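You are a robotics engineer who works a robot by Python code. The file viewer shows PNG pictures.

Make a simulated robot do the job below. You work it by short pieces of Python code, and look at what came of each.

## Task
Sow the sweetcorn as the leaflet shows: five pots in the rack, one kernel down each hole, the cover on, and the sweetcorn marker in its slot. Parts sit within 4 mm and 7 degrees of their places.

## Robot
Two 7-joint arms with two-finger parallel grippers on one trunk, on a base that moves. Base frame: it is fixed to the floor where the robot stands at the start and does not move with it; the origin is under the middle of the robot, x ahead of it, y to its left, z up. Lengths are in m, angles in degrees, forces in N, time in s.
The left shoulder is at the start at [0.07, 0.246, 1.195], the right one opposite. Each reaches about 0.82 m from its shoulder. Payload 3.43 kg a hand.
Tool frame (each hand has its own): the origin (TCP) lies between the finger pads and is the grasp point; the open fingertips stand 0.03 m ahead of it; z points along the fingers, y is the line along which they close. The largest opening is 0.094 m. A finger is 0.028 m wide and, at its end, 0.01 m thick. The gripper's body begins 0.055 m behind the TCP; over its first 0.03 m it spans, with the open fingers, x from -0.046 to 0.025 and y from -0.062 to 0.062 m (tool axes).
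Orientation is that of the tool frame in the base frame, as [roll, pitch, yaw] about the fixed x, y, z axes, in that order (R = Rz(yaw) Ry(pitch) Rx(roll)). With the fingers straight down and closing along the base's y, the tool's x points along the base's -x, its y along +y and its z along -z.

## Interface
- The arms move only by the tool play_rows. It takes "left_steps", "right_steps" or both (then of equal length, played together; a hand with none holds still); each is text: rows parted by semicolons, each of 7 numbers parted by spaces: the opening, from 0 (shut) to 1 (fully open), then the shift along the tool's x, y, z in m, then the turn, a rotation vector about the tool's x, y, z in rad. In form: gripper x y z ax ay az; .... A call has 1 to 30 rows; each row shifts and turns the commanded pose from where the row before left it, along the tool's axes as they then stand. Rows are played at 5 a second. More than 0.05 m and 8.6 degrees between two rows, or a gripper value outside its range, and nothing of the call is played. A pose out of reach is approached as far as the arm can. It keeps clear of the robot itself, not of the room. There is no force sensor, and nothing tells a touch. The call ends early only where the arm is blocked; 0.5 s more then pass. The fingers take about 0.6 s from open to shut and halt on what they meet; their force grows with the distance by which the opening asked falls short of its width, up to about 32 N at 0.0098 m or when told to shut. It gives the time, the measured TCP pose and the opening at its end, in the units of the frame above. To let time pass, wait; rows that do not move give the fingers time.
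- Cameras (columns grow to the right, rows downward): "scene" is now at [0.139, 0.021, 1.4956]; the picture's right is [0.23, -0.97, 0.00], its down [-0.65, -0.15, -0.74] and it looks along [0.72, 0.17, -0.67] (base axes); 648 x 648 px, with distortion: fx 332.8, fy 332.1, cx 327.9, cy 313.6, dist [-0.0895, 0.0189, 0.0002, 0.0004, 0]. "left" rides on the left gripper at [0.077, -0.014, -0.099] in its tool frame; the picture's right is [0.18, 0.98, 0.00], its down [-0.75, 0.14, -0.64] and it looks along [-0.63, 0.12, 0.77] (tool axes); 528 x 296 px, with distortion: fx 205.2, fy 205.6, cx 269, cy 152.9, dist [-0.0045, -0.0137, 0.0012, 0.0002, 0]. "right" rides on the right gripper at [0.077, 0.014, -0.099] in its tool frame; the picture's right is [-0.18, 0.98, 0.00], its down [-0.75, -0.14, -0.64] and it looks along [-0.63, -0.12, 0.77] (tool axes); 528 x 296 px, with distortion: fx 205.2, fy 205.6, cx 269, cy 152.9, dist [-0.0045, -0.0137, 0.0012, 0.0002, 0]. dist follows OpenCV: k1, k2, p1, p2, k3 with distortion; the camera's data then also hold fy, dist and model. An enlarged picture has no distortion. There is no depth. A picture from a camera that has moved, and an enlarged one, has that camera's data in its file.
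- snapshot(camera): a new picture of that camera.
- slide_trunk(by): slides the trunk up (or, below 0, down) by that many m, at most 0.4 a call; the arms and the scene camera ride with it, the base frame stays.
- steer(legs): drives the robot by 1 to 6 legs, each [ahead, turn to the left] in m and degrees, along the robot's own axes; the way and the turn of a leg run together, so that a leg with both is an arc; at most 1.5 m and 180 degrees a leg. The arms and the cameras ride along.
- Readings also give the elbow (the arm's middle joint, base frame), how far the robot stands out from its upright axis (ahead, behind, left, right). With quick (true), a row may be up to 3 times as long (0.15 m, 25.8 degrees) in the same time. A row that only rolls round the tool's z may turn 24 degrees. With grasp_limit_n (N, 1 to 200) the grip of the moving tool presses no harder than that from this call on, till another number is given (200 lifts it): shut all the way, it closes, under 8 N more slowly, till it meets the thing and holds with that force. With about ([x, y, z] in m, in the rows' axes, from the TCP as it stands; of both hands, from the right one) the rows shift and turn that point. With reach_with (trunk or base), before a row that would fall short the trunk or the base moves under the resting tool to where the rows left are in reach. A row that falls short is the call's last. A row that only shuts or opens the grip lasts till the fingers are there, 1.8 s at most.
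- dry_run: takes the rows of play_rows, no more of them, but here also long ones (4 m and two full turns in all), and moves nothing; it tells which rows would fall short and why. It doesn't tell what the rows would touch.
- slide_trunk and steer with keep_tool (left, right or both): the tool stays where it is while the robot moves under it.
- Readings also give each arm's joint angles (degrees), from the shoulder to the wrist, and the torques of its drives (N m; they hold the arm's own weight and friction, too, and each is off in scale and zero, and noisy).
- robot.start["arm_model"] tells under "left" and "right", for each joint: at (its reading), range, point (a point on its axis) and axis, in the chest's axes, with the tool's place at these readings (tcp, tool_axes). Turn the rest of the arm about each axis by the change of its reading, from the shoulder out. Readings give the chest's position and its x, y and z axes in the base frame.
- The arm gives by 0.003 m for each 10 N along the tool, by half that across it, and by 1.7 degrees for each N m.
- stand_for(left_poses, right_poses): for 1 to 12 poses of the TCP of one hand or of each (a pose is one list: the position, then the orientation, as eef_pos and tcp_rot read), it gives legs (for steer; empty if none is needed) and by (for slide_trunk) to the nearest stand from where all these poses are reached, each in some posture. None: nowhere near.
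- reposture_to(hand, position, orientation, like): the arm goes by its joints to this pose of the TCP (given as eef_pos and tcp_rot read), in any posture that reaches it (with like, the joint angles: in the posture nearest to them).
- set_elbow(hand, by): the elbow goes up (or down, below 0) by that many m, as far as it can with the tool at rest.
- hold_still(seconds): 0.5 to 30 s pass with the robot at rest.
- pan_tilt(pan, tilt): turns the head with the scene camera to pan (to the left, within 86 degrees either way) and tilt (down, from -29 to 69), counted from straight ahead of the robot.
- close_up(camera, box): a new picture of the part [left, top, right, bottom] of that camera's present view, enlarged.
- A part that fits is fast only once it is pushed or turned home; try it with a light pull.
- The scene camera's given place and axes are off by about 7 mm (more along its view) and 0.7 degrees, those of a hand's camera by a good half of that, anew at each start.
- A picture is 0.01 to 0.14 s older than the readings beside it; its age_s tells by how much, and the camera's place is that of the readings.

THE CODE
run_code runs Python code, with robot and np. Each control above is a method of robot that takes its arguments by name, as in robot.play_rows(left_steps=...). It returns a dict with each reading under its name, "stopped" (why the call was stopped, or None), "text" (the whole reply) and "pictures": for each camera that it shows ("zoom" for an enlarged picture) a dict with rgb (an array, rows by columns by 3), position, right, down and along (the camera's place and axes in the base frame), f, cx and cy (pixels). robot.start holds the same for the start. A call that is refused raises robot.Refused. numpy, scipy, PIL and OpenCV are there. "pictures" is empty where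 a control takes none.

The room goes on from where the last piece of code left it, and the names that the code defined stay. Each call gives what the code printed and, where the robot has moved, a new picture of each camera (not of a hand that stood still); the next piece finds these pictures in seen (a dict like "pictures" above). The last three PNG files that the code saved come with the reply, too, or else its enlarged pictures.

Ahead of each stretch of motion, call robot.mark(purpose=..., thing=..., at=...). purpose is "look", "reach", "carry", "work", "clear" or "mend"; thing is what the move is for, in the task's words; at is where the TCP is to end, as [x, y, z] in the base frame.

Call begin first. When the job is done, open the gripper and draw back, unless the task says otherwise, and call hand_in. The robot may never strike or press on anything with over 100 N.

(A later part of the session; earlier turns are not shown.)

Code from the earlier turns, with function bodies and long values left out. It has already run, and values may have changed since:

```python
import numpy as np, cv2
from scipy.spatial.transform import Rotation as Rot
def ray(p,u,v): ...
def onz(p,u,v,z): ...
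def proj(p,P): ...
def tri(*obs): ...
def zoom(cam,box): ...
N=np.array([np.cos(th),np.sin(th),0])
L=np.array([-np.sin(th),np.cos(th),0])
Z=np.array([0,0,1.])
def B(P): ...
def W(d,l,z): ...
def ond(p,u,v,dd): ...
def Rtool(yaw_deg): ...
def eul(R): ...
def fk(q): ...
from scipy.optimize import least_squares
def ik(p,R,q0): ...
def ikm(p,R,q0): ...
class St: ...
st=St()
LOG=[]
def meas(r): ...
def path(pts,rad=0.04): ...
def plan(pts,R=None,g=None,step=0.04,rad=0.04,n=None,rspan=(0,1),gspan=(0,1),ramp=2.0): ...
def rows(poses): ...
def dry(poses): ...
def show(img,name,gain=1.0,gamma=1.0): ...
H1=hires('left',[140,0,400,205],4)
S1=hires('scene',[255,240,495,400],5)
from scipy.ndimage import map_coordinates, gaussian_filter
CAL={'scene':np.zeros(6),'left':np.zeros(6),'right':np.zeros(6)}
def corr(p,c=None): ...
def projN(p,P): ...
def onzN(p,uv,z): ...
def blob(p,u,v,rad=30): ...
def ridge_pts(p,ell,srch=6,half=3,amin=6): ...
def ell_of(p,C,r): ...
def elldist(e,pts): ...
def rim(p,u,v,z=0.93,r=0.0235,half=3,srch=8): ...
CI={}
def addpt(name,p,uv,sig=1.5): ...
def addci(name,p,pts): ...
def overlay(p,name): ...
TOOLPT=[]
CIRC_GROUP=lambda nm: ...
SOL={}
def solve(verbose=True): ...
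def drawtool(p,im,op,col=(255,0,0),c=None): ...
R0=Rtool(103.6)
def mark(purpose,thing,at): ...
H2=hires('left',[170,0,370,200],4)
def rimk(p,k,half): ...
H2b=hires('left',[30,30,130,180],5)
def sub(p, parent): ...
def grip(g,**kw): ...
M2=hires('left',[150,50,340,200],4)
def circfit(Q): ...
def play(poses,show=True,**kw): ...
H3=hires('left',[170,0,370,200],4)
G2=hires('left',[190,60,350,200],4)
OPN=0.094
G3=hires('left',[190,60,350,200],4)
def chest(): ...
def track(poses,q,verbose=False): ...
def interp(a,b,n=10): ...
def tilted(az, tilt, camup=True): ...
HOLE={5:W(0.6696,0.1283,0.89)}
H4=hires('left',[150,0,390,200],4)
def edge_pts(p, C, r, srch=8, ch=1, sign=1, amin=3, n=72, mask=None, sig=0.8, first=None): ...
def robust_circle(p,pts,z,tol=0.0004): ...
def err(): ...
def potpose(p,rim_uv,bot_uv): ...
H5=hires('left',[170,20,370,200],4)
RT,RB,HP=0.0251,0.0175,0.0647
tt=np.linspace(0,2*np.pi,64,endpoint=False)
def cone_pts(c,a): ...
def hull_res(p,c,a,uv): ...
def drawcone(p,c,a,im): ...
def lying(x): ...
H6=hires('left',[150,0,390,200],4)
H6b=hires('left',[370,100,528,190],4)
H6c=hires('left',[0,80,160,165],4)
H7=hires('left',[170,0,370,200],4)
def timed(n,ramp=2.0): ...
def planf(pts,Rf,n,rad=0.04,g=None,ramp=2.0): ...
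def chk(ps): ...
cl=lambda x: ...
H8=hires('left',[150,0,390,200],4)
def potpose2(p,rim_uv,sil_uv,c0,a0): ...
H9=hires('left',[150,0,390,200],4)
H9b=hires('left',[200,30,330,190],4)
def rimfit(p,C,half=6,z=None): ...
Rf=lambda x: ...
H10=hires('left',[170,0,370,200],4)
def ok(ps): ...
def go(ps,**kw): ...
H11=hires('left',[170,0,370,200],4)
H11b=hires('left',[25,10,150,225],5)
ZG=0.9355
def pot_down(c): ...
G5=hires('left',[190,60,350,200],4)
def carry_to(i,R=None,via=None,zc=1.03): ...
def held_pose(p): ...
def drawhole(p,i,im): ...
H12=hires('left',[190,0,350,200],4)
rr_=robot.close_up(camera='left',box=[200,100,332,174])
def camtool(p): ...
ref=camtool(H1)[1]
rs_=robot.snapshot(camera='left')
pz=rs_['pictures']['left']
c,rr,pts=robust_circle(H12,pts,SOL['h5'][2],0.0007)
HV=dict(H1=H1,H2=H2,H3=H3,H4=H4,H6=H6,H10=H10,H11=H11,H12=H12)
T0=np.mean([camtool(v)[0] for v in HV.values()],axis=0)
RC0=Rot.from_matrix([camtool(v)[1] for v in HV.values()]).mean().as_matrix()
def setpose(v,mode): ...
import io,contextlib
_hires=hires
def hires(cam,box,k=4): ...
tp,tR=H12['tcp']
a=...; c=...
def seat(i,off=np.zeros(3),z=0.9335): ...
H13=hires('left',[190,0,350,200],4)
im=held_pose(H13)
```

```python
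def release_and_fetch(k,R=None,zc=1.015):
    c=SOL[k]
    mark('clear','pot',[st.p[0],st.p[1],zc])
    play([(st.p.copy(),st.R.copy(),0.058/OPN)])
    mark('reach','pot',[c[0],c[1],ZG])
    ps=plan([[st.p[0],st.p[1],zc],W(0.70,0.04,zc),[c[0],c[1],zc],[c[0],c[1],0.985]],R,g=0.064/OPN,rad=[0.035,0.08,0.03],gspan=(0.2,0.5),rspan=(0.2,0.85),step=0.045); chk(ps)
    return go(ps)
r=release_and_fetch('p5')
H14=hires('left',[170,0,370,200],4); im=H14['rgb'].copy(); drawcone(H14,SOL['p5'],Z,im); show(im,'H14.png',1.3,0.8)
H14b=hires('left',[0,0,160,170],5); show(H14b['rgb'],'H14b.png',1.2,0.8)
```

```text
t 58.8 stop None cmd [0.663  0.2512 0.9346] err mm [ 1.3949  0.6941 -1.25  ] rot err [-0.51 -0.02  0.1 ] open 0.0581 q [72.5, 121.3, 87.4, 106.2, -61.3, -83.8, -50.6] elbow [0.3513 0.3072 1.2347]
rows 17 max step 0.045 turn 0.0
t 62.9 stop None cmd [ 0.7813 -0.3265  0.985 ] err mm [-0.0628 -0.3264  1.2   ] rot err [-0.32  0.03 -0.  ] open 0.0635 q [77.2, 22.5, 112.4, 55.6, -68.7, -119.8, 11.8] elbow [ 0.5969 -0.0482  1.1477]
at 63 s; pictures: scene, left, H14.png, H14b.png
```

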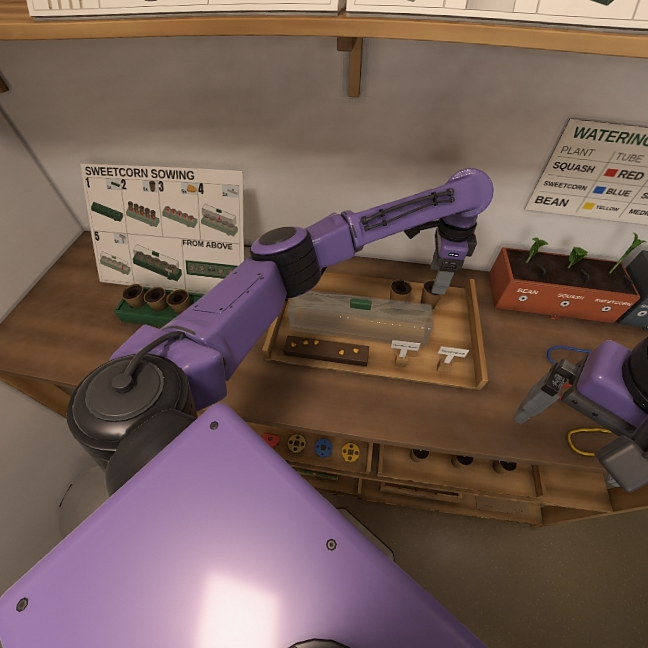

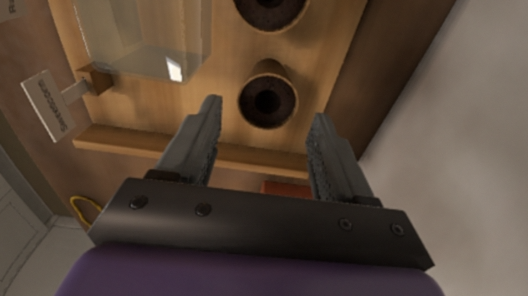

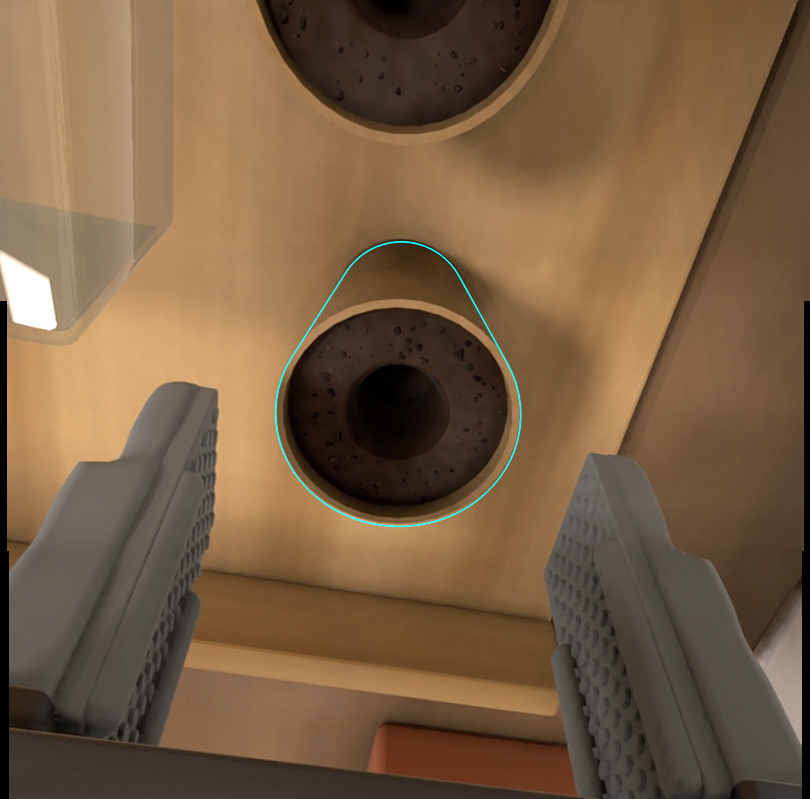

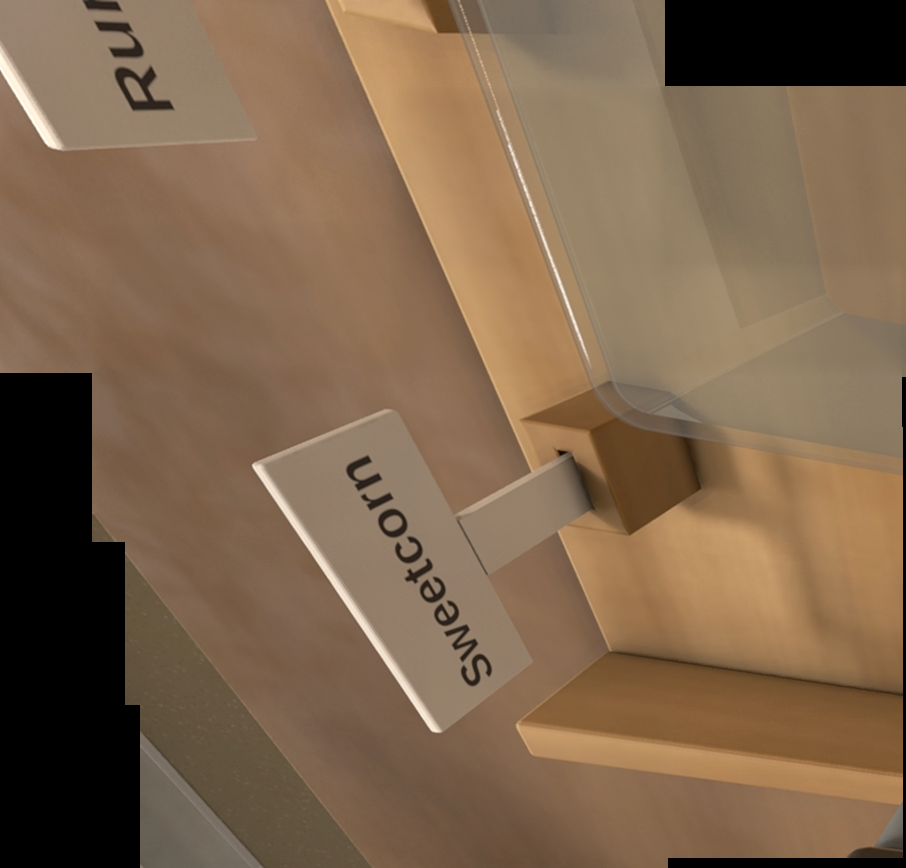

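```python
def pot_down(c):
    tgt=np.array([c[0],c[1],ZG])-err()*np.array([1,1,0.5])
    ps=plan([tgt],step=0.022); ps+=[(ps[-1][0],ps[-1][1],x/OPN) for x in (0.056,0.0515,0.048,0.0447,0.0447)]
    r=go(ps); assert r['left_opening']>0.0462,r['left_opening']; return r
r=pot_down(SOL['p5'])
r=carry_to(4,via=[W(0.765,-0.16,1.035),W(0.69,0.05,1.03)])
H15=hires('left',[190,0,350,200],4); im=held_pose(H15); drawhole(H15,4,im); show(im,'H15.png',1.4,0.75)
```

```text
t 65.9 stop None cmd [ 0.7814 -0.3262  0.9349] err mm [ 0.92   -1.0087  2.5   ] rot err [-0.29 -0.07 -0.  ] open 0.0478 q [73.1, 21.6, 111.5, 53.3, -74.6, -112.4, 6.6] elbow [ 0.5893 -0.0493  1.1249]
rows 18 max step 0.040 turn 0.0
t 70.0 stop None cmd [0.6638 0.1891 0.985 ] err mm [ 0.573  -0.0932  0.3   ] rot err [-0.39 -0.09  0.  ] open 0.048 q [68.3, 121.2, 99.7, 115.1, -56.0, -92.0, -37.0] elbow [0.3574 0.3053 1.2458]
at 70 s; pictures: scene, left, H15.png
```

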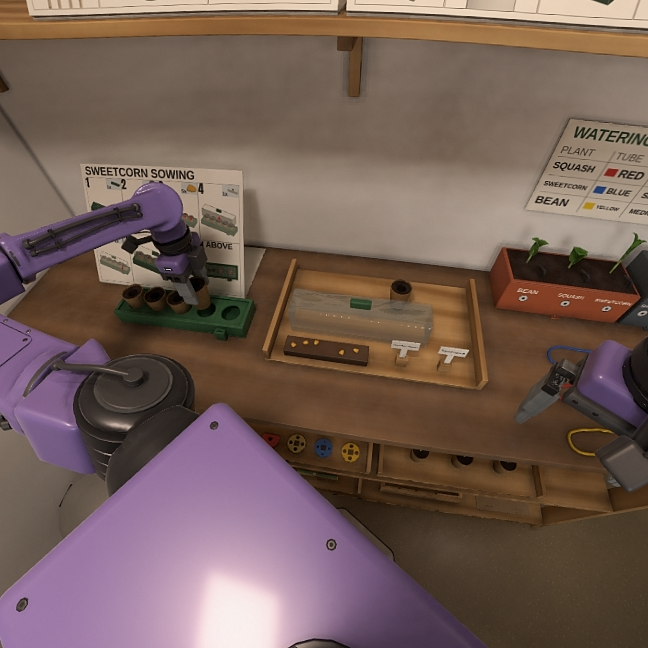

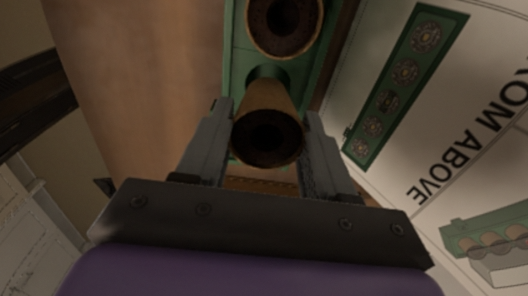

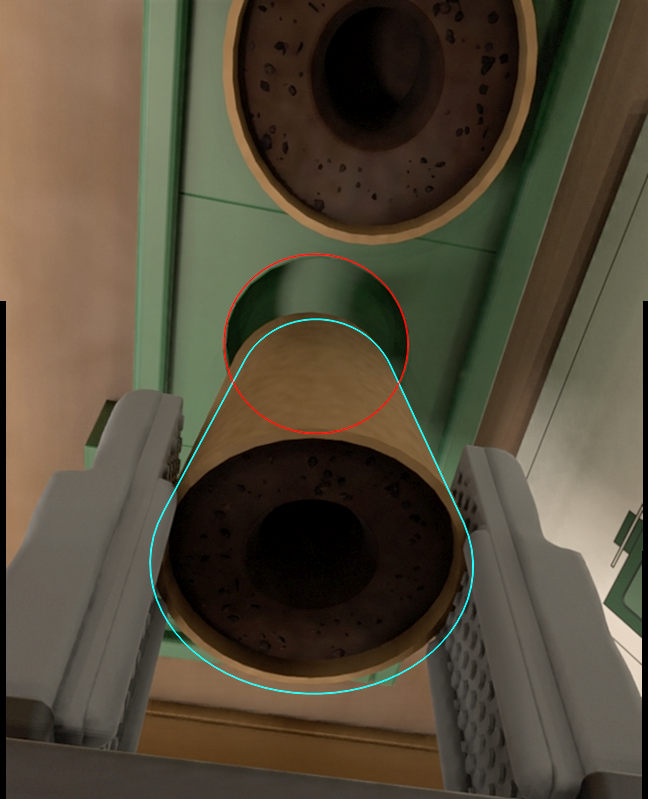

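```python
r=seat(4,-N*0.001)
r=release_and_fetch('p4',R=Rtool(103.6+65))
H16=hires('left',[150,0,390,200],4); im=H16['rgb'].copy(); drawcone(H16,SOL['p4'],Z,im); show(im,'H16.png',1.3,0.8)
S16=hires('scene',[110,235,270,350],5); show(S16['rgb'],'S16.png',1.4,0.8)
```

```text
t 71.3 stop None cmd [0.6642 0.1892 0.9334] err mm [ 0.8796 -0.9813 -0.05  ] rot err [-0.39 -0.09  0.  ] open 0.048 q [68.4, 118.0, 91.7, 113.5, -63.5, -82.9, -39.6] elbow [0.369  0.3033 1.2334]
t 71.8 stop None cmd [0.6642 0.1892 0.9334] err mm [ 1.908  -2.2589  0.25  ] rot err [-0.39 -0.09  0.  ] open 0.058 q [68.4, 118.1, 91.6, 113.7, -63.6, -82.7, -39.6] elbow [0.3721 0.304  1.2381]
rows 16 max step 0.039 turn 7.1
t 75.5 stop None cmd [ 0.7692 -0.2523  0.985 ] err mm [ 1.7644 -0.0723  1.1   ] rot err [-0.39  0.08  0.1 ] open 0.0641 q [73.2, 39.1, 112.4, 75.7, -64.0, -120.7, 80.7] elbow [0.5995 0.0356 1.138 ]
at 76 s; pictures: scene, left, H16.png, S16.png
```

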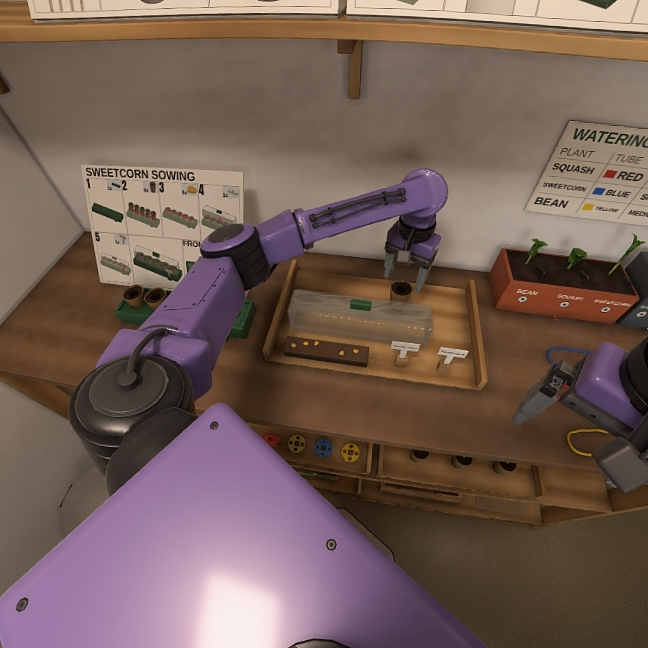

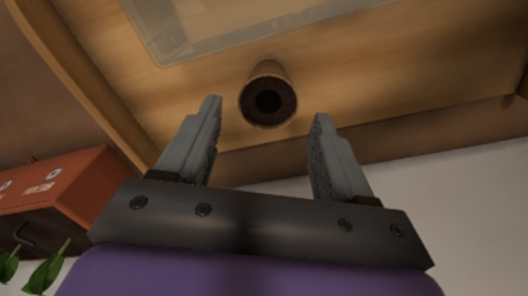

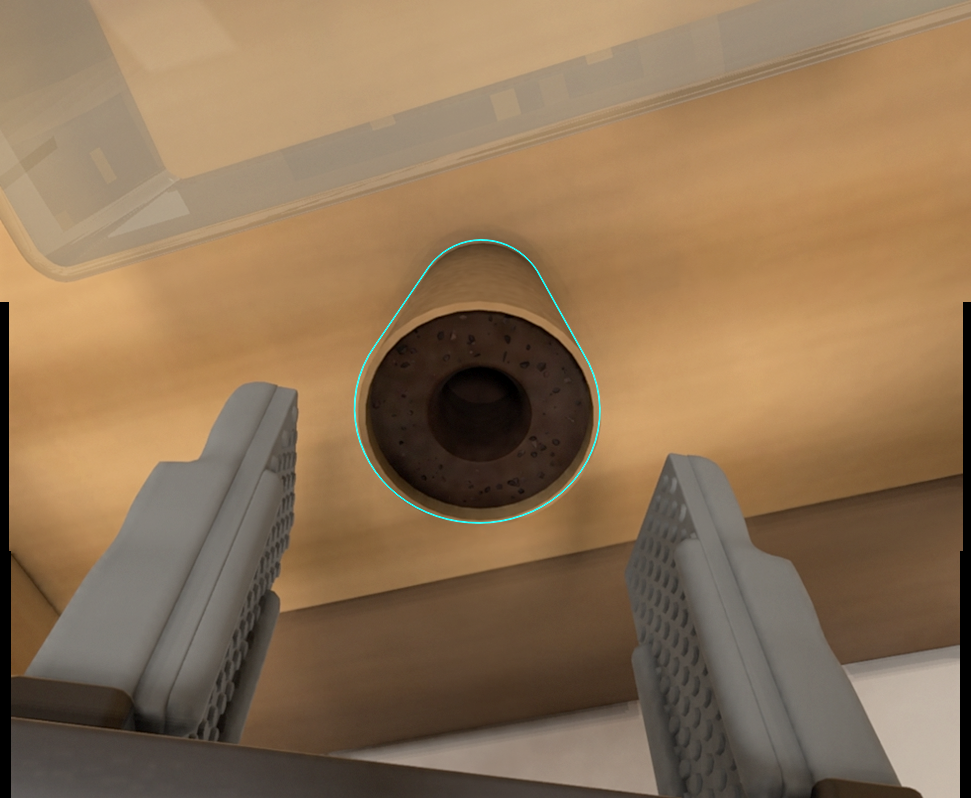

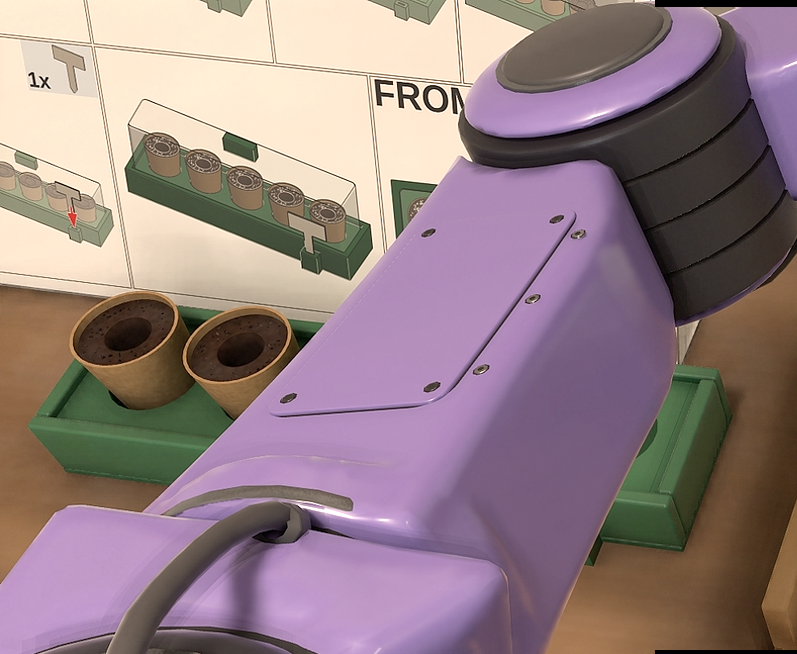

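```python
r=pot_down(SOL['p4'])
r=carry_to(5,R=R0,via=[W(0.755,-0.10,1.035),W(0.69,0.03,1.03)])
H17=hires('left',[150,0,350,200],4); im=held_pose(H17); drawhole(H17,5,im); show(im,'H17.png',1.4,0.75)
```

```text
t 78.6 stop None cmd [ 0.7674 -0.2522  0.9349] err mm [1.6821 0.3022 0.45  ] rot err [-0.51  0.    0.1 ] open 0.048 q [68.0, 38.5, 112.9, 74.9, -70.5, -114.4, 76.6] elbow [0.5986 0.0369 1.1135]
rows 17 max step 0.034 turn 7.2
t 82.5 stop None cmd [0.6644 0.129  0.985 ] err mm [ 2.2353  0.5941 -0.9   ] rot err [-0.73  0.03  0.1 ] open 0.048 q [66.6, 115.7, 102.9, 119.7, -57.1, -92.8, -26.3] elbow [0.3829 0.302  1.2436]
at 82 s; pictures: scene, left, H17.png
```

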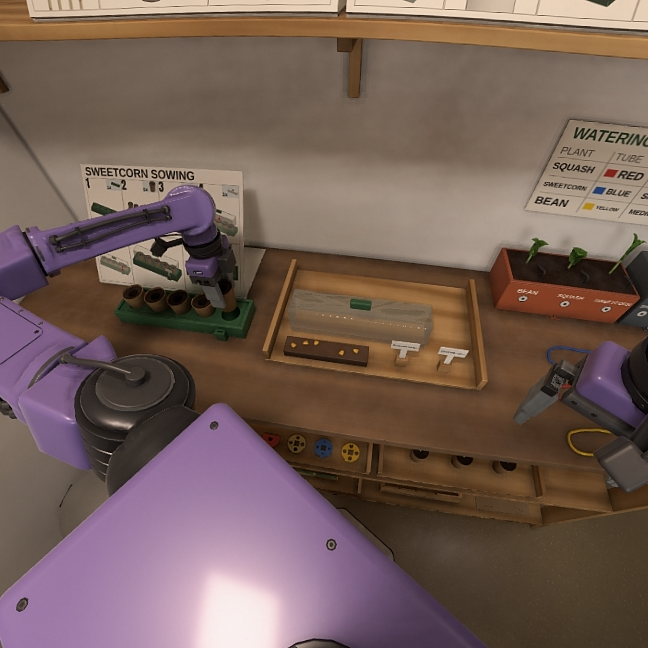

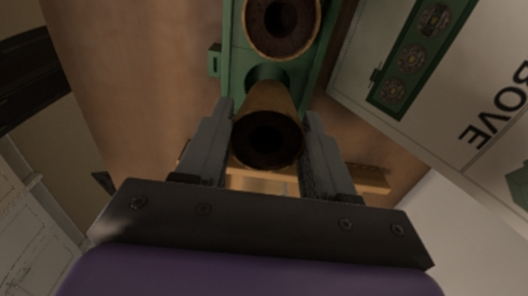

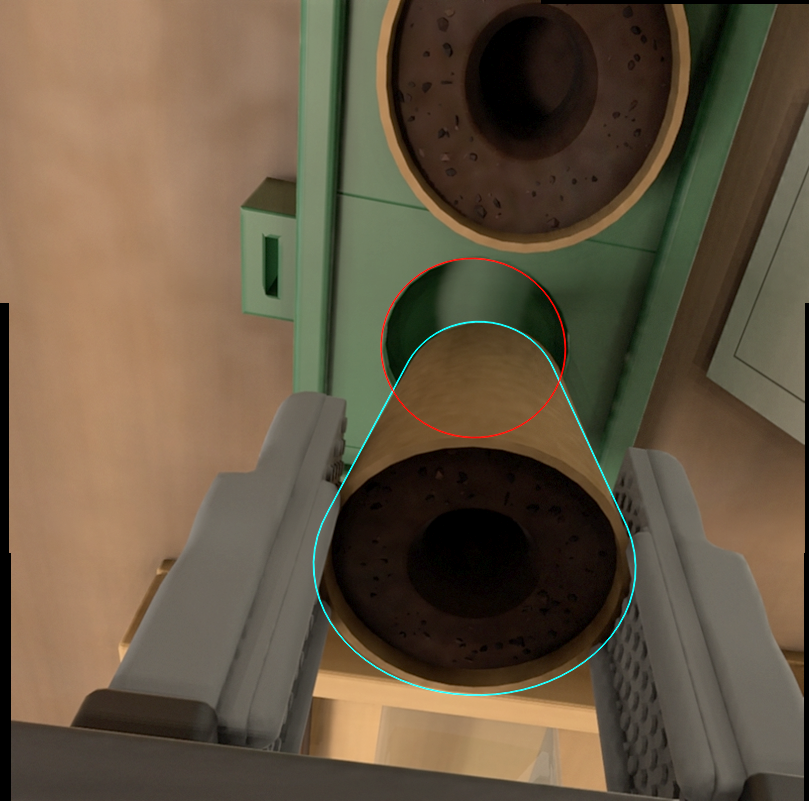

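```python
SL17=hires('left',[185,25,273,110],6); show(SL17['rgb'],'SL17.png',1.4,0.75)
E=[(mp-p,Rot.from_matrix(mR@R.T).as_rotvec()) for p,R,mp,mR in LOG[-12:]]
ep=np.mean([e[0] for e in E],0); er=np.mean([e[1] for e in E],0); print(B(ep)*1000,np.degrees(er),np.std([B(e[0]) for e in E],0)*1000)
st.p=st.p+ep; st.R=Rot.from_rotvec(er).as_matrix()@st.R
h=HOLE[5]; tgt=np.array([h[0],h[1],0.9335])-err()*0.5
r=go(plan([[tgt[0],tgt[1],0.972],tgt],R0,step=0.018,rad=0.008,rspan=(0,0.4)))
mark('clear','pot',[st.p[0],st.p[1],0.99])
play([(st.p.copy(),st.R.copy(),0.058/OPN)])
SL18=hires('left',[150,20,300,150],5); show(SL18['rgb'],'SL18.png',1.4,0.75)
k1=SOL['k1']
mark('reach','kernel',[k1[0],k1[1],0.92])
ps=plan([[st.p[0],st.p[1],0.995],[k1[0],k1[1],0.995],[k1[0],k1[1],0.965]],R0,g=0.034/OPN,rad=[0.03,0.025],gspan=(0.35,0.8),step=0.04); chk(ps)
r=go(ps)
K1=hires('left',[190,30,340,200],6); show(K1['rgb'],'K1.png',1.2,0.85)
```

```text
[ 1.0913 -0.3545  0.1208] [-0.433  -0.003   0.0664] [0.7307 0.7919 1.1943]
t 83.9 stop None cmd [0.6639 0.1285 0.934 ] err mm [-0.3405  0.3896  0.2896] rot err [-0.14  0.17  0.1 ] open 0.0477 q [65.7, 113.0, 95.4, 118.8, -65.5, -83.9, -28.2] elbow [0.3952 0.2961 1.2363]
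t 84.4 stop None cmd [0.6639 0.1285 0.934 ] err mm [-0.2198  0.4633 -0.0104] rot err [-0.14  0.17  0.1 ] open 0.0577 q [65.7, 112.9, 95.4, 118.7, -65.5, -83.9, -28.2] elbow [0.3974 0.2993 1.2335]
rows 8 max step 0.041 turn 0.0
t 86.7 stop None cmd [ 0.604  -0.0344  0.965 ] err mm [-0.8423 -0.5452 -0.5   ] rot err [-0.14  0.17  0.2 ] open 0.0337 q [60.7, 96.5, 109.9, 135.3, -64.5, -97.6, 11.0] elbow [0.469  0.2664 1.2059]
at 87 s; pictures: scene, left, SL17.png, SL18.png, K1.png
```

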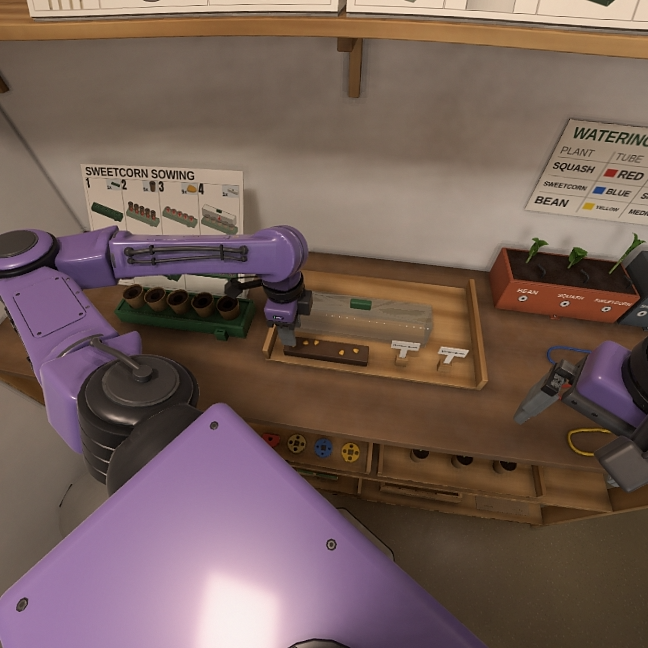

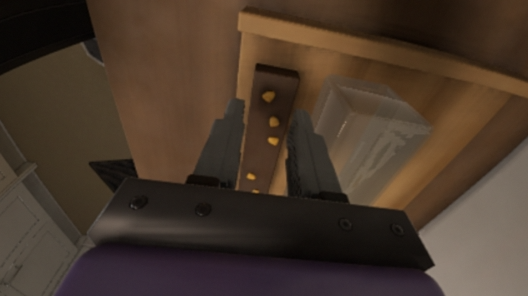

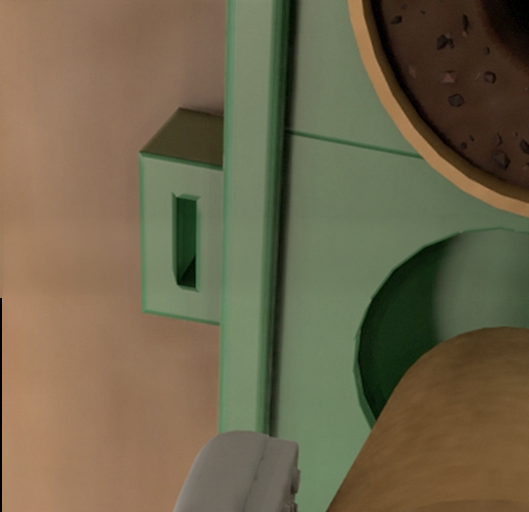

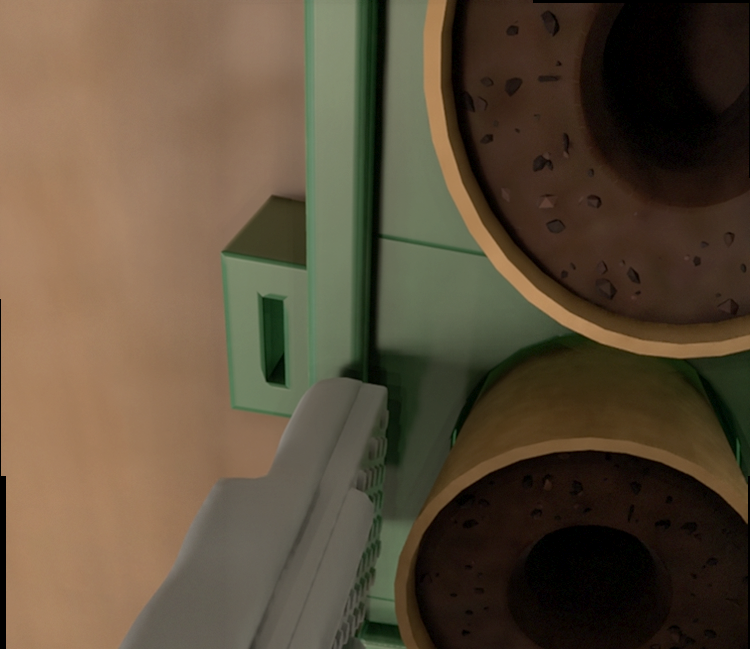

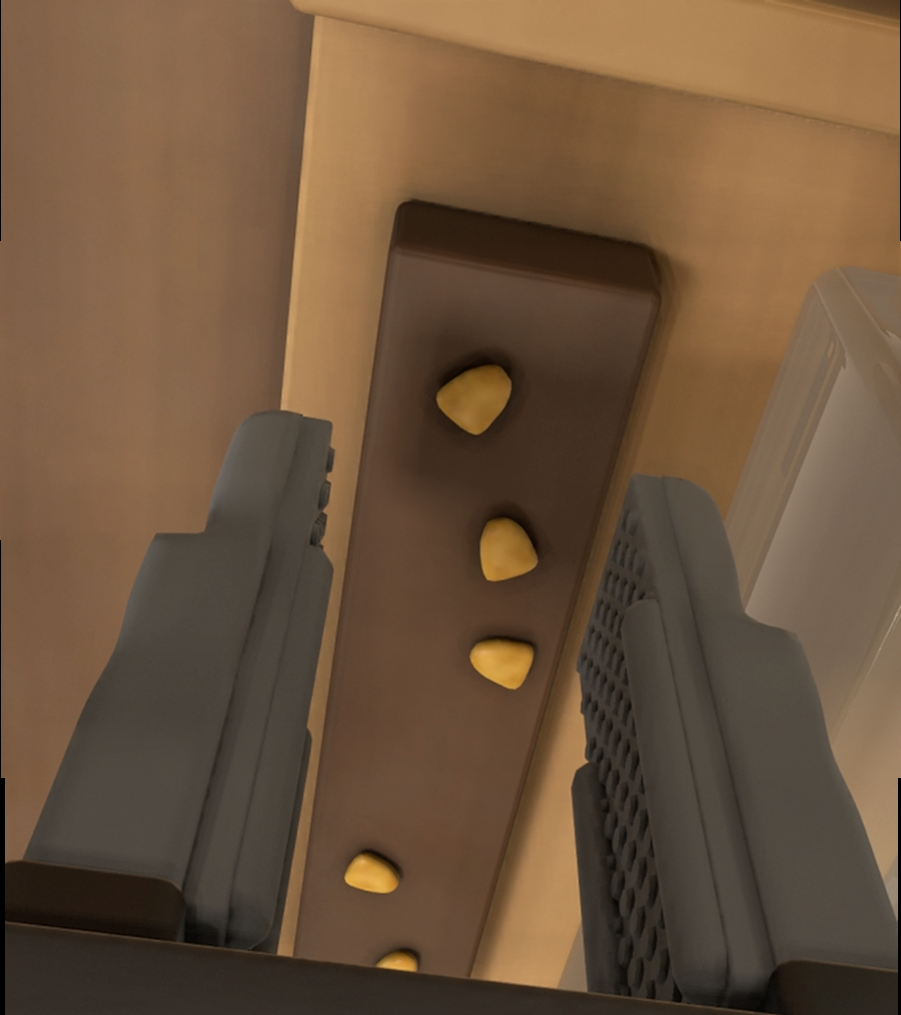

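```python
def kcontour(p,u,v,rad=55):
    im=gaussian_filter(p['rgb'].astype(float),(0.7,0.7,0)); u,v=int(u),int(v); x0,y0=max(u-rad,0),max(v-rad,0); sb=im[y0:v+rad,x0:u+rad]
    s_=sb[...,0]-sb[...,2]; top=np.median(s_[v-y0-3:v-y0+4,u-x0-3:u-x0+4]); bg=np.percentile(s_,30); m=(s_>0.45*top+0.55*bg).astype(np.uint8)
    m=cv2.morphologyEx(m,cv2.MORPH_OPEN,np.ones((3,3),np.uint8))
    n,lab=cv2.connectedComponents(m); cs,_=cv2.findContours((lab==lab[v-y0,u-x0]).astype(np.uint8),cv2.RETR_EXTERNAL,cv2.CHAIN_APPROX_NONE)
    h=cv2.convexHull(cs[0]); M=cv2.moments(h); return h[:,0,:]+np.array([x0,y0]),np.array([M['m10']/M['m00']+x0,M['m01']/M['m00']+y0])
KC={}
for k,uv in {'k1':(476,398),'k2':(507,550),'k3':(504,662),'k4':(372,873)}.items():
    h,cn=kcontour(K1,*uv,rad=50); KC[k]=h; addpt(k,K1,cn,1.5); print(k,cn)
addpt('padNL',K1,(391,246),4); addpt('padFL',K1,(662,296),4)
TOOLPT+= [(K1,(0.014,-0.0337/2-.0003,0.03),np.array([333,420.]),5),(K1,(0.014,0.0337/2+.0003,0.03),np.array([631,473.]),5),(K1,(-0.014,0.0337/2+.0003,0.03),np.array([576,668.]),6)]
buf=io.StringIO()
with contextlib.redirect_stdout(buf): solve()
print('\n'.join(l for l in buf.getvalue().split('\n') if not l.startswith('  circ')))
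def ortho(p,z,d0,d1,l0,l1,res=0.0002):
    # picture from above: left = +l, up = +d
    ls=np.arange(l1,l0,-res); ds=np.arange(d1,d0,-res); LL,DD=np.meshgrid(ls,ds)
    P=DD.reshape(-1,1)*N+LL.reshape(-1,1)*L+z*Z; uv=projN(corrv(p),P).reshape(len(ds),len(ls),2).astype(np.float32)
    return cv2.remap(p['rgb'],uv[...,0],uv[...,1],cv2.INTER_CUBIC)
def corrv(p): return corr(p,CAL[p['cam']]+p.get('dv',0))
zk=SOL['k1'][2]
show(np.vstack([ortho(p,zk,0.585,0.635,-0.185,-0.015,0.00016) for p in (K1,S1,H1)]),'ko.png',1.2,0.85)
def widths(Q):
    a=np.arange(-90,90,2); w=np.array([np.ptp(Q[:,0]*np.cos(np.radians(x))+Q[:,1]*np.sin(np.radians(x))) for x in a]); return a,w
for k in ('k1','k2','k3','k4'):
    Q=np.array([B(x) for x in onzN(corrv(K1),KC[k],zk)]); a,w=widths(Q); print(k,' '.join('%d:%.1f'%(x,y*1000) for x,y in zip(a[::5],w[::5])))
```

```text
k1 [475.116 398.257]
k2 [504.7575 551.7278]
k3 [501.9684 662.8872]
k4 [369.8412 875.8029]
  tool left [1.555  0.5596]
  tool left [-2.683   0.7198]
  tool left [-3.3958  0.9256]
  tool scene [-1.895  -3.5918]
  tool left [ 3.6882 -0.6886]
  tool left [-0.586  -3.2733]
  tool left [-1.2109 -7.5258]
cost 71.33938464198786
scene [  5.8678  -1.087  -18.8265] [-0.5428 -0.8241 -0.2954] sd [1.3 1.9 1. ] [0.15 0.1  0.05]
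left [1.2673 0.9037 1.9135] [ 0.0185 -0.505  -0.0822] sd [0.3 0.4 0.5] [0.07 0.07 0.06]
right [-2.1942  0.3683  0.8821] [-0.2356  0.0275 -0.3956] sd [1.3 1.5 1.5] [0.14 0.16 0.13]
  view [-0.17 -0.19  0.09] [ 0.01 -0.   -0.03]
  view [ 0.01 -0.05 -0.14] [ 0.02 -0.02 -0.03]
  view [-0.03  0.42 -0.32] [-0.01 -0.03  0.04]
  view [ 0.16 -0.5   0.09] [ 0.04  0.02 -0.  ]
  view [-0.49  0.49 -0.16] [-0.06 -0.05  0.  ]
  view [ 0.26  0.   -0.18] [ 0.01  0.03 -0.01]
  view [-0.17  0.06  0.34] [ 0.   -0.01  0.01]
  view [0.11 0.12 0.6 ] [-0.04  0.02  0.02]
  view [ 0.43  0.03 -0.27] [ 0.    0.04 -0.  ]
k4 [ 0.602  -0.1386  0.8916] [0.4 0.4 0.6]
k5 [ 0.6108 -0.1679  0.8919] [0.4 0.4 0.6]
k3 [ 0.6175 -0.0815  0.8917] [0.4 0.4 0.6]
k2 [ 0.6136 -0.0592  0.8916] [0.4 0.4 0.6]
padFR [ 0.6273 -0.1939  0.8882] [0.6 0.6 0.7]
padNR [ 0.5887 -0.1944  0.8881] [0.6 0.6 0.7]
rbTL [ 0.6078 -0.2365  0.9517] [1.2 0.7 1.6]
rbTR [ 0.6087 -0.2902  0.9517] [1.3 0.6 1.6]
rbBL [ 0.6053 -0.2369  0.9299] [1.2 0.7 1.7]
rbBR [ 0.6056 -0.2909  0.9298] [1.3 0.6 1.7]
k1 [ 0.604  -0.0343  0.8916] [0.4 0.3 0.6]
padNL [ 0.5887 -0.0159  0.8881] [0.5 0.5 0.7]
padFL [ 0.6274 -0.0154  0.8881] [0.5 0.5 0.7]
rkNL [0.6196 0.411  0.8985] [0.6 0.6 1. ]
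G h [0.8932 0.0222] [0.5 0. ]
G p [0.932  0.0243] [0.5 0. ]
p1 [ 0.8096 -0.0193  0.932 ] [0.3 0.3]
p2 [ 0.7956 -0.106   0.932 ] [0.3 0.3]
p3 [ 0.7942 -0.1882  0.932 ] [0.3 0.4]
p4 [ 0.7693 -0.2522  0.932 ] [0.4 0.4]
p5 [ 0.7814 -0.3265  0.932 ] [0.5 0.6]
h1 [0.662  0.3694 0.8932] [0.4 0.4]
h2 [0.6625 0.3093 0.8932] [0.5 0.5]
h3 [0.6631 0.2493 0.8932] [0.4 0.4]
h4 [0.6638 0.1892 0.8932] [0.4 0.3]
h5 [0.6644 0.1291 0.8932] [0.3 0.3]

k1 -90:10.9 -80:10.5 -70:10.1 -60:9.7 -50:9.2 -40:9.0 -30:9.1 -20:9.4 -10:9.9 0:10.4 10:10.8 20:11.1 30:11.2 40:11.1 50:10.8 60:10.7 70:10.9 80:11.1
k2 -90:11.6 -80:11.3 -70:11.1 -60:10.8 -50:10.9 -40:10.9 -30:10.8 -20:10.5 -10:10.0 0:9.6 10:9.1 20:9.0 30:9.1 40:9.5 50:10.1 60:10.7 70:11.2 80:11.5
k3 -90:9.4 -80:9.8 -70:10.5 -60:11.1 -50:11.4 -40:11.5 -30:11.3 -20:11.1 -10:10.6 0:10.6 10:10.6 20:10.6 30:10.5 40:10.2 50:9.7 60:9.4 70:9.1 80:9.3
k4 -90:10.0 -80:10.5 -70:11.2 -60:11.6 -50:11.7 -40:11.6 -30:11.2 -20:10.9 -10:10.7 0:10.6 10:10.4 20:10.3 30:9.9 40:9.6 50:9.3 60:9.0 70:9.1 80:9.4
at 87 s; pictures: ko.png
```

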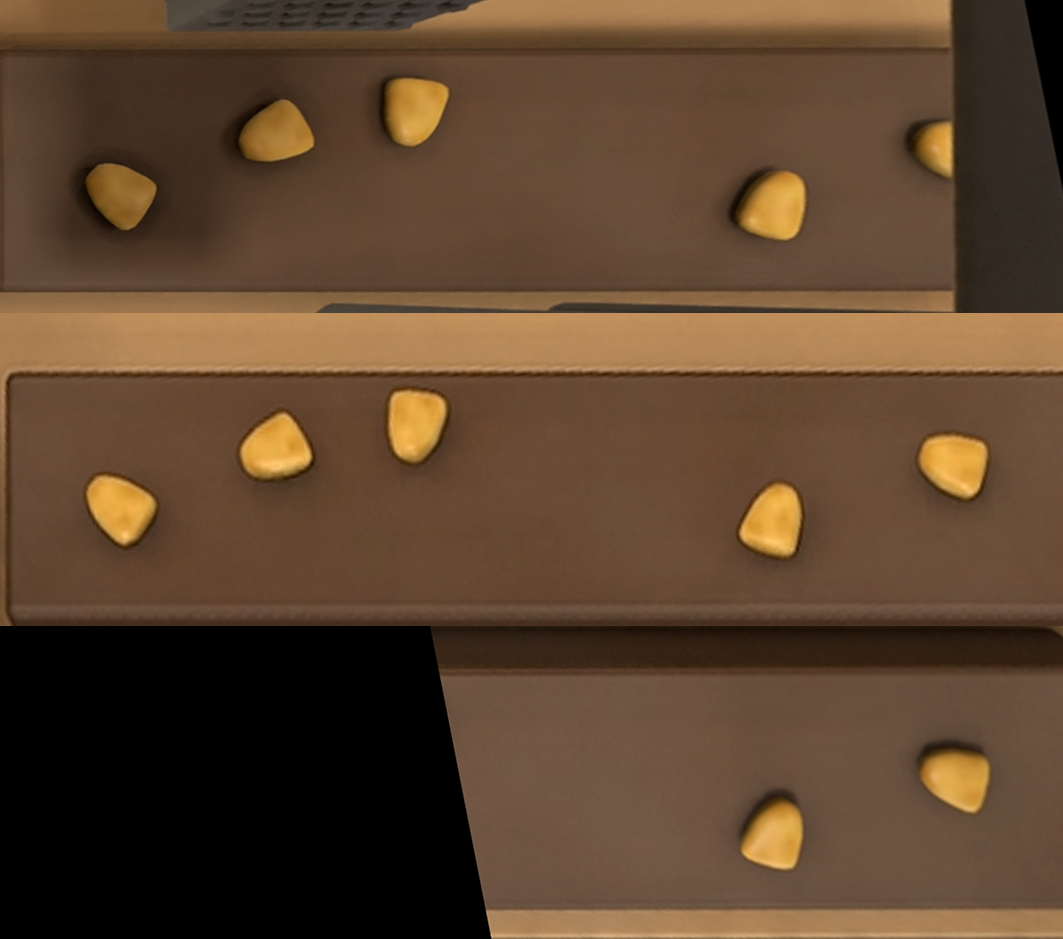

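```python
KY={'k2':22,'k1':-40,'k3':78,'k4':68,'k5':-10}
ZK=0.9192
k=SOL['k2']; mark('reach','kernel',[k[0],k[1],ZK])
e=err()*0.5
ps=plan([np.array([k[0],k[1],0.948])-e,np.array([k[0],k[1],ZK])-e],Rtool(103.6+KY['k2']),g=0.020/OPN,rad=0.012,rspan=(0,0.55),gspan=(0,0.5),step=0.012,n=7); chk(ps)
r=go(ps)
def tipview(name,op,gain=1.3):
    p=hires('left',[215,70,320,170],6); im=p['rgb'].copy(); tp,tR=p['tcp']
    u=projN(corr(p),tp+tR@np.array([0,0,0.0275]))[0]; cv2.drawMarker(im,(int(round(u[0])),int(round(u[1]))),(0,255,255),cv2.MARKER_CROSS,15,1); show(im,name,gain,0.8); return p
K2=tipview('K2.png',0.02)
SK=hires('scene',[255,290,363,398],6); show(SK['rgb'],'SK.png',1.3,0.8)
```

```text
rows 7 max step 0.012 turn 8.0
t 88.9 stop None cmd [ 0.614  -0.0589  0.9194] err mm [-0.2771 -0.5483  0.45  ] rot err [-0.04  0.22  0.1 ] open 0.0218 q [58.7, 88.0, 105.2, 130.0, -72.9, -94.0, 34.8] elbow [0.4991 0.2479 1.1834]
at 89 s; pictures: scene, left, K2.png, SK.png
```

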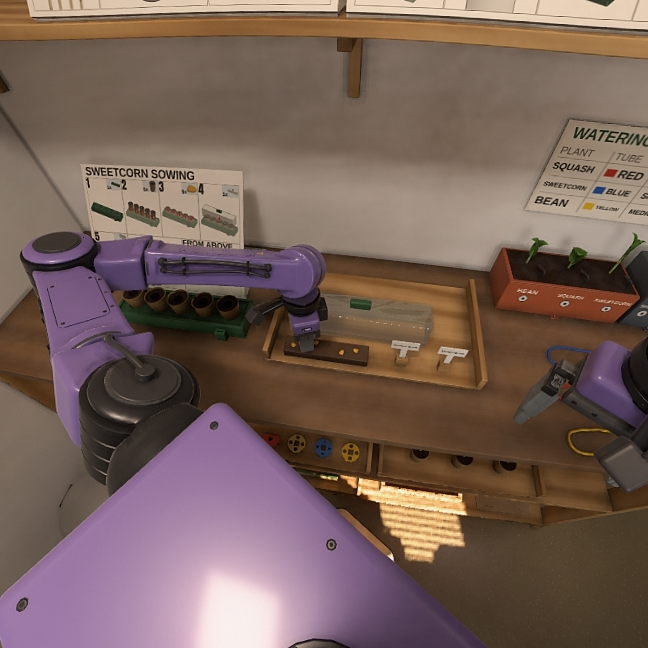

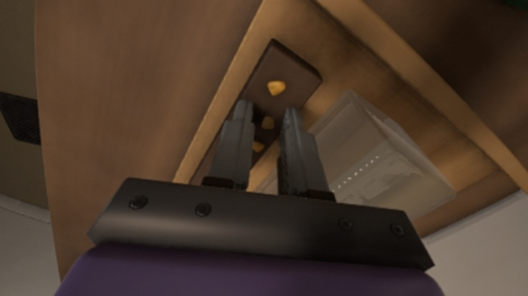

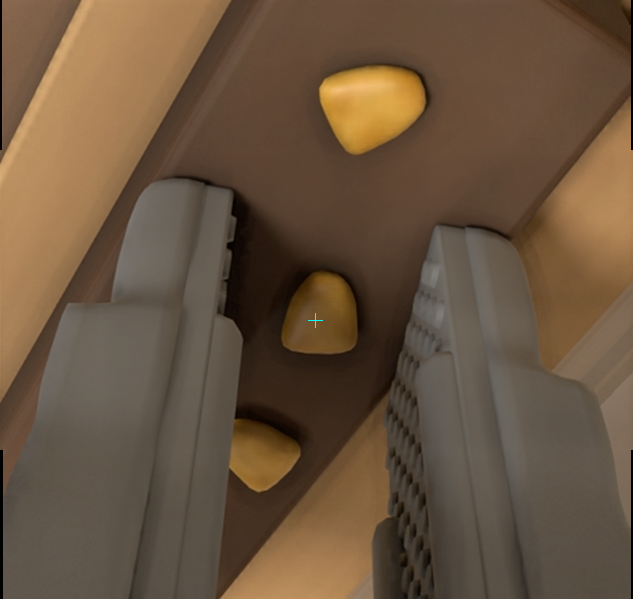

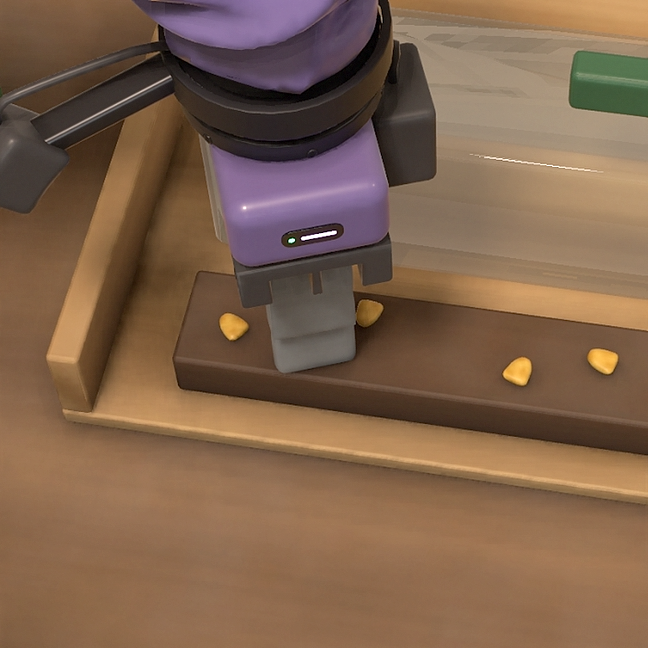

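```python
def tipheight(p,obs):
    pc=corr(p)
    def f(x):
        q=dict(pc); q['position']=pc['position']+x; return np.concatenate([projN(q,SOL[k])[0]-uv for k,uv in obs.items()])
    s=least_squares(f,np.zeros(3),x_scale=0.001); print('shift mm',B(s.x)*1000,'tip z',p['tcp'][0][2]+s.x[2]-0.03,s.fun.round(1))
c1_=kcontour(K2,372,105,75)[1]; c2_=kcontour(K2,320,316,60)[1]; print(c1_,c2_)
tipheight(K2,{'k1':c1_,'k2':c2_,'k3':np.array([262,453.])})
r=go([(st.p.copy(),st.R.copy(),x/OPN) for x in (0.014,0.0105,0.0065,0.0065)],grasp_limit_n=8)
K3=tipview('K3.png',0.009)
```

```text
[370.4012 104.9983] [321.0759 316.6956]
shift mm [-1.1134  0.1084  0.905 ] tip z 0.8908050076256656 [ 1.6  1.2  2.  -0.9 -4.2 -0.5]
t 90.3 stop None cmd [ 0.614  -0.0589  0.9194] err mm [ 0.0113 -0.2065  0.45  ] rot err [ 0.14 -0.02 -0.1 ] open 0.0079 q [58.8, 88.1, 105.1, 130.2, -73.2, -93.7, 34.5] elbow [0.498  0.2487 1.1823]
at 90 s; pictures: scene, left, K3.png
```

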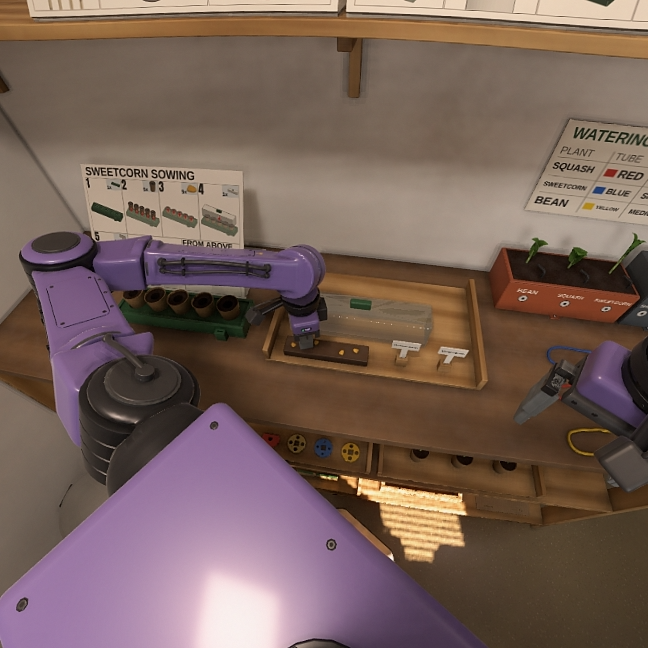

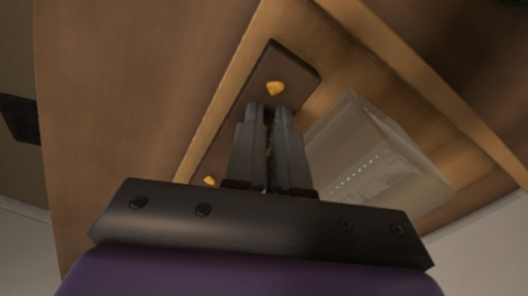

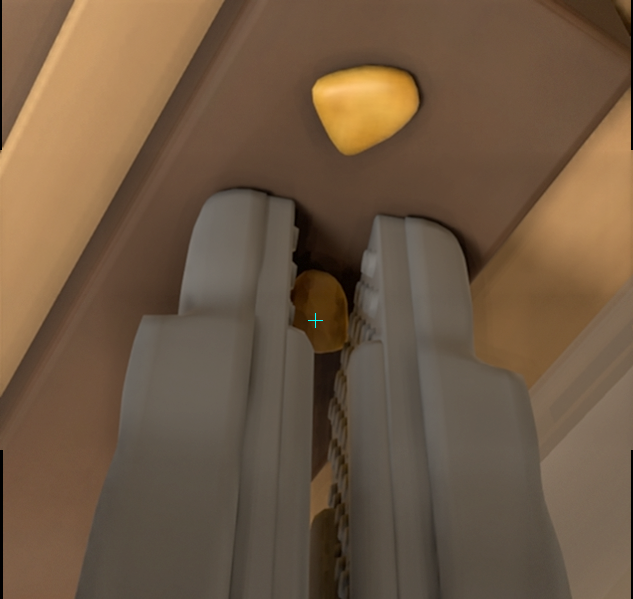

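```python
for i in range(1,6): HOLE[i]=SOL['h%d'%i].copy()
SP=hires('scene',[110,260,260,345],6)
POT={}
for i in range(1,6):
    try:
        pc=corr(SP); e=ell_of(pc,np.r_[HOLE[i][:2],0.927],0.0243); pts=rim(SP,e[0][0],e[0][1],z=0.927,r=0.0243,half=3,srch=8); c,rr,pts=robust_circle(SP,pts,0.9272); POT[i]=c; print(i,B(c),rr,len(pts),'hole',B(HOLE[i]))
    except Exception as ex: print(i,ex)
for i in (1,2): print(B(rimfit(H9b,np.r_[HOLE[i][:2],0.928])[0]))
im=SP['rgb'].copy()
for i in POT: cv2.polylines(im,[np.round(projN(corr(SP),POT[i]+0.0243*np.column_stack([np.cos(tt),np.sin(tt),0*tt]))*16).astype(np.int32)],True,(0,255,255),1,cv2.LINE_AA,4)
show(im,'SP.png',1.4,0.8)
mark('carry','kernel',[HOLE[1][0],HOLE[1][1],0.959])
r=go(plan([st.p+Z*0.02],n=3))
K4=tipview('K4.png',0.009)
```

```text
1 [0.6635 0.3695 0.9272] 0.024399919076498966 41 hole [0.662  0.3694 0.8932]
2 [0.6629 0.3095 0.9272] 0.024233101084560716 45 hole [0.6625 0.3093 0.8932]
3 [0.6639 0.2508 0.9272] 0.024242905500044435 50 hole [0.6631 0.2493 0.8932]
4 [0.6643 0.1892 0.9272] 0.024256570916484144 52 hole [0.6638 0.1892 0.8932]
5 [0.665  0.1289 0.9272] 0.02426569719175163 53 hole [0.6644 0.1291 0.8932]
[0.6628 0.369  0.9287]
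[0.6623 0.3095 0.9282]
t 91.3 stop None cmd [ 0.614  -0.0589  0.9395] err mm [-0.6957  0.2732 -1.15  ] rot err [-0.08 -0.06 -0.2 ] open 0.0079 q [60.9, 89.1, 106.2, 131.4, -69.7, -96.7, 35.6] elbow [0.4971 0.2505 1.1884]
at 91 s; pictures: scene, left, SP.png, K4.png
```

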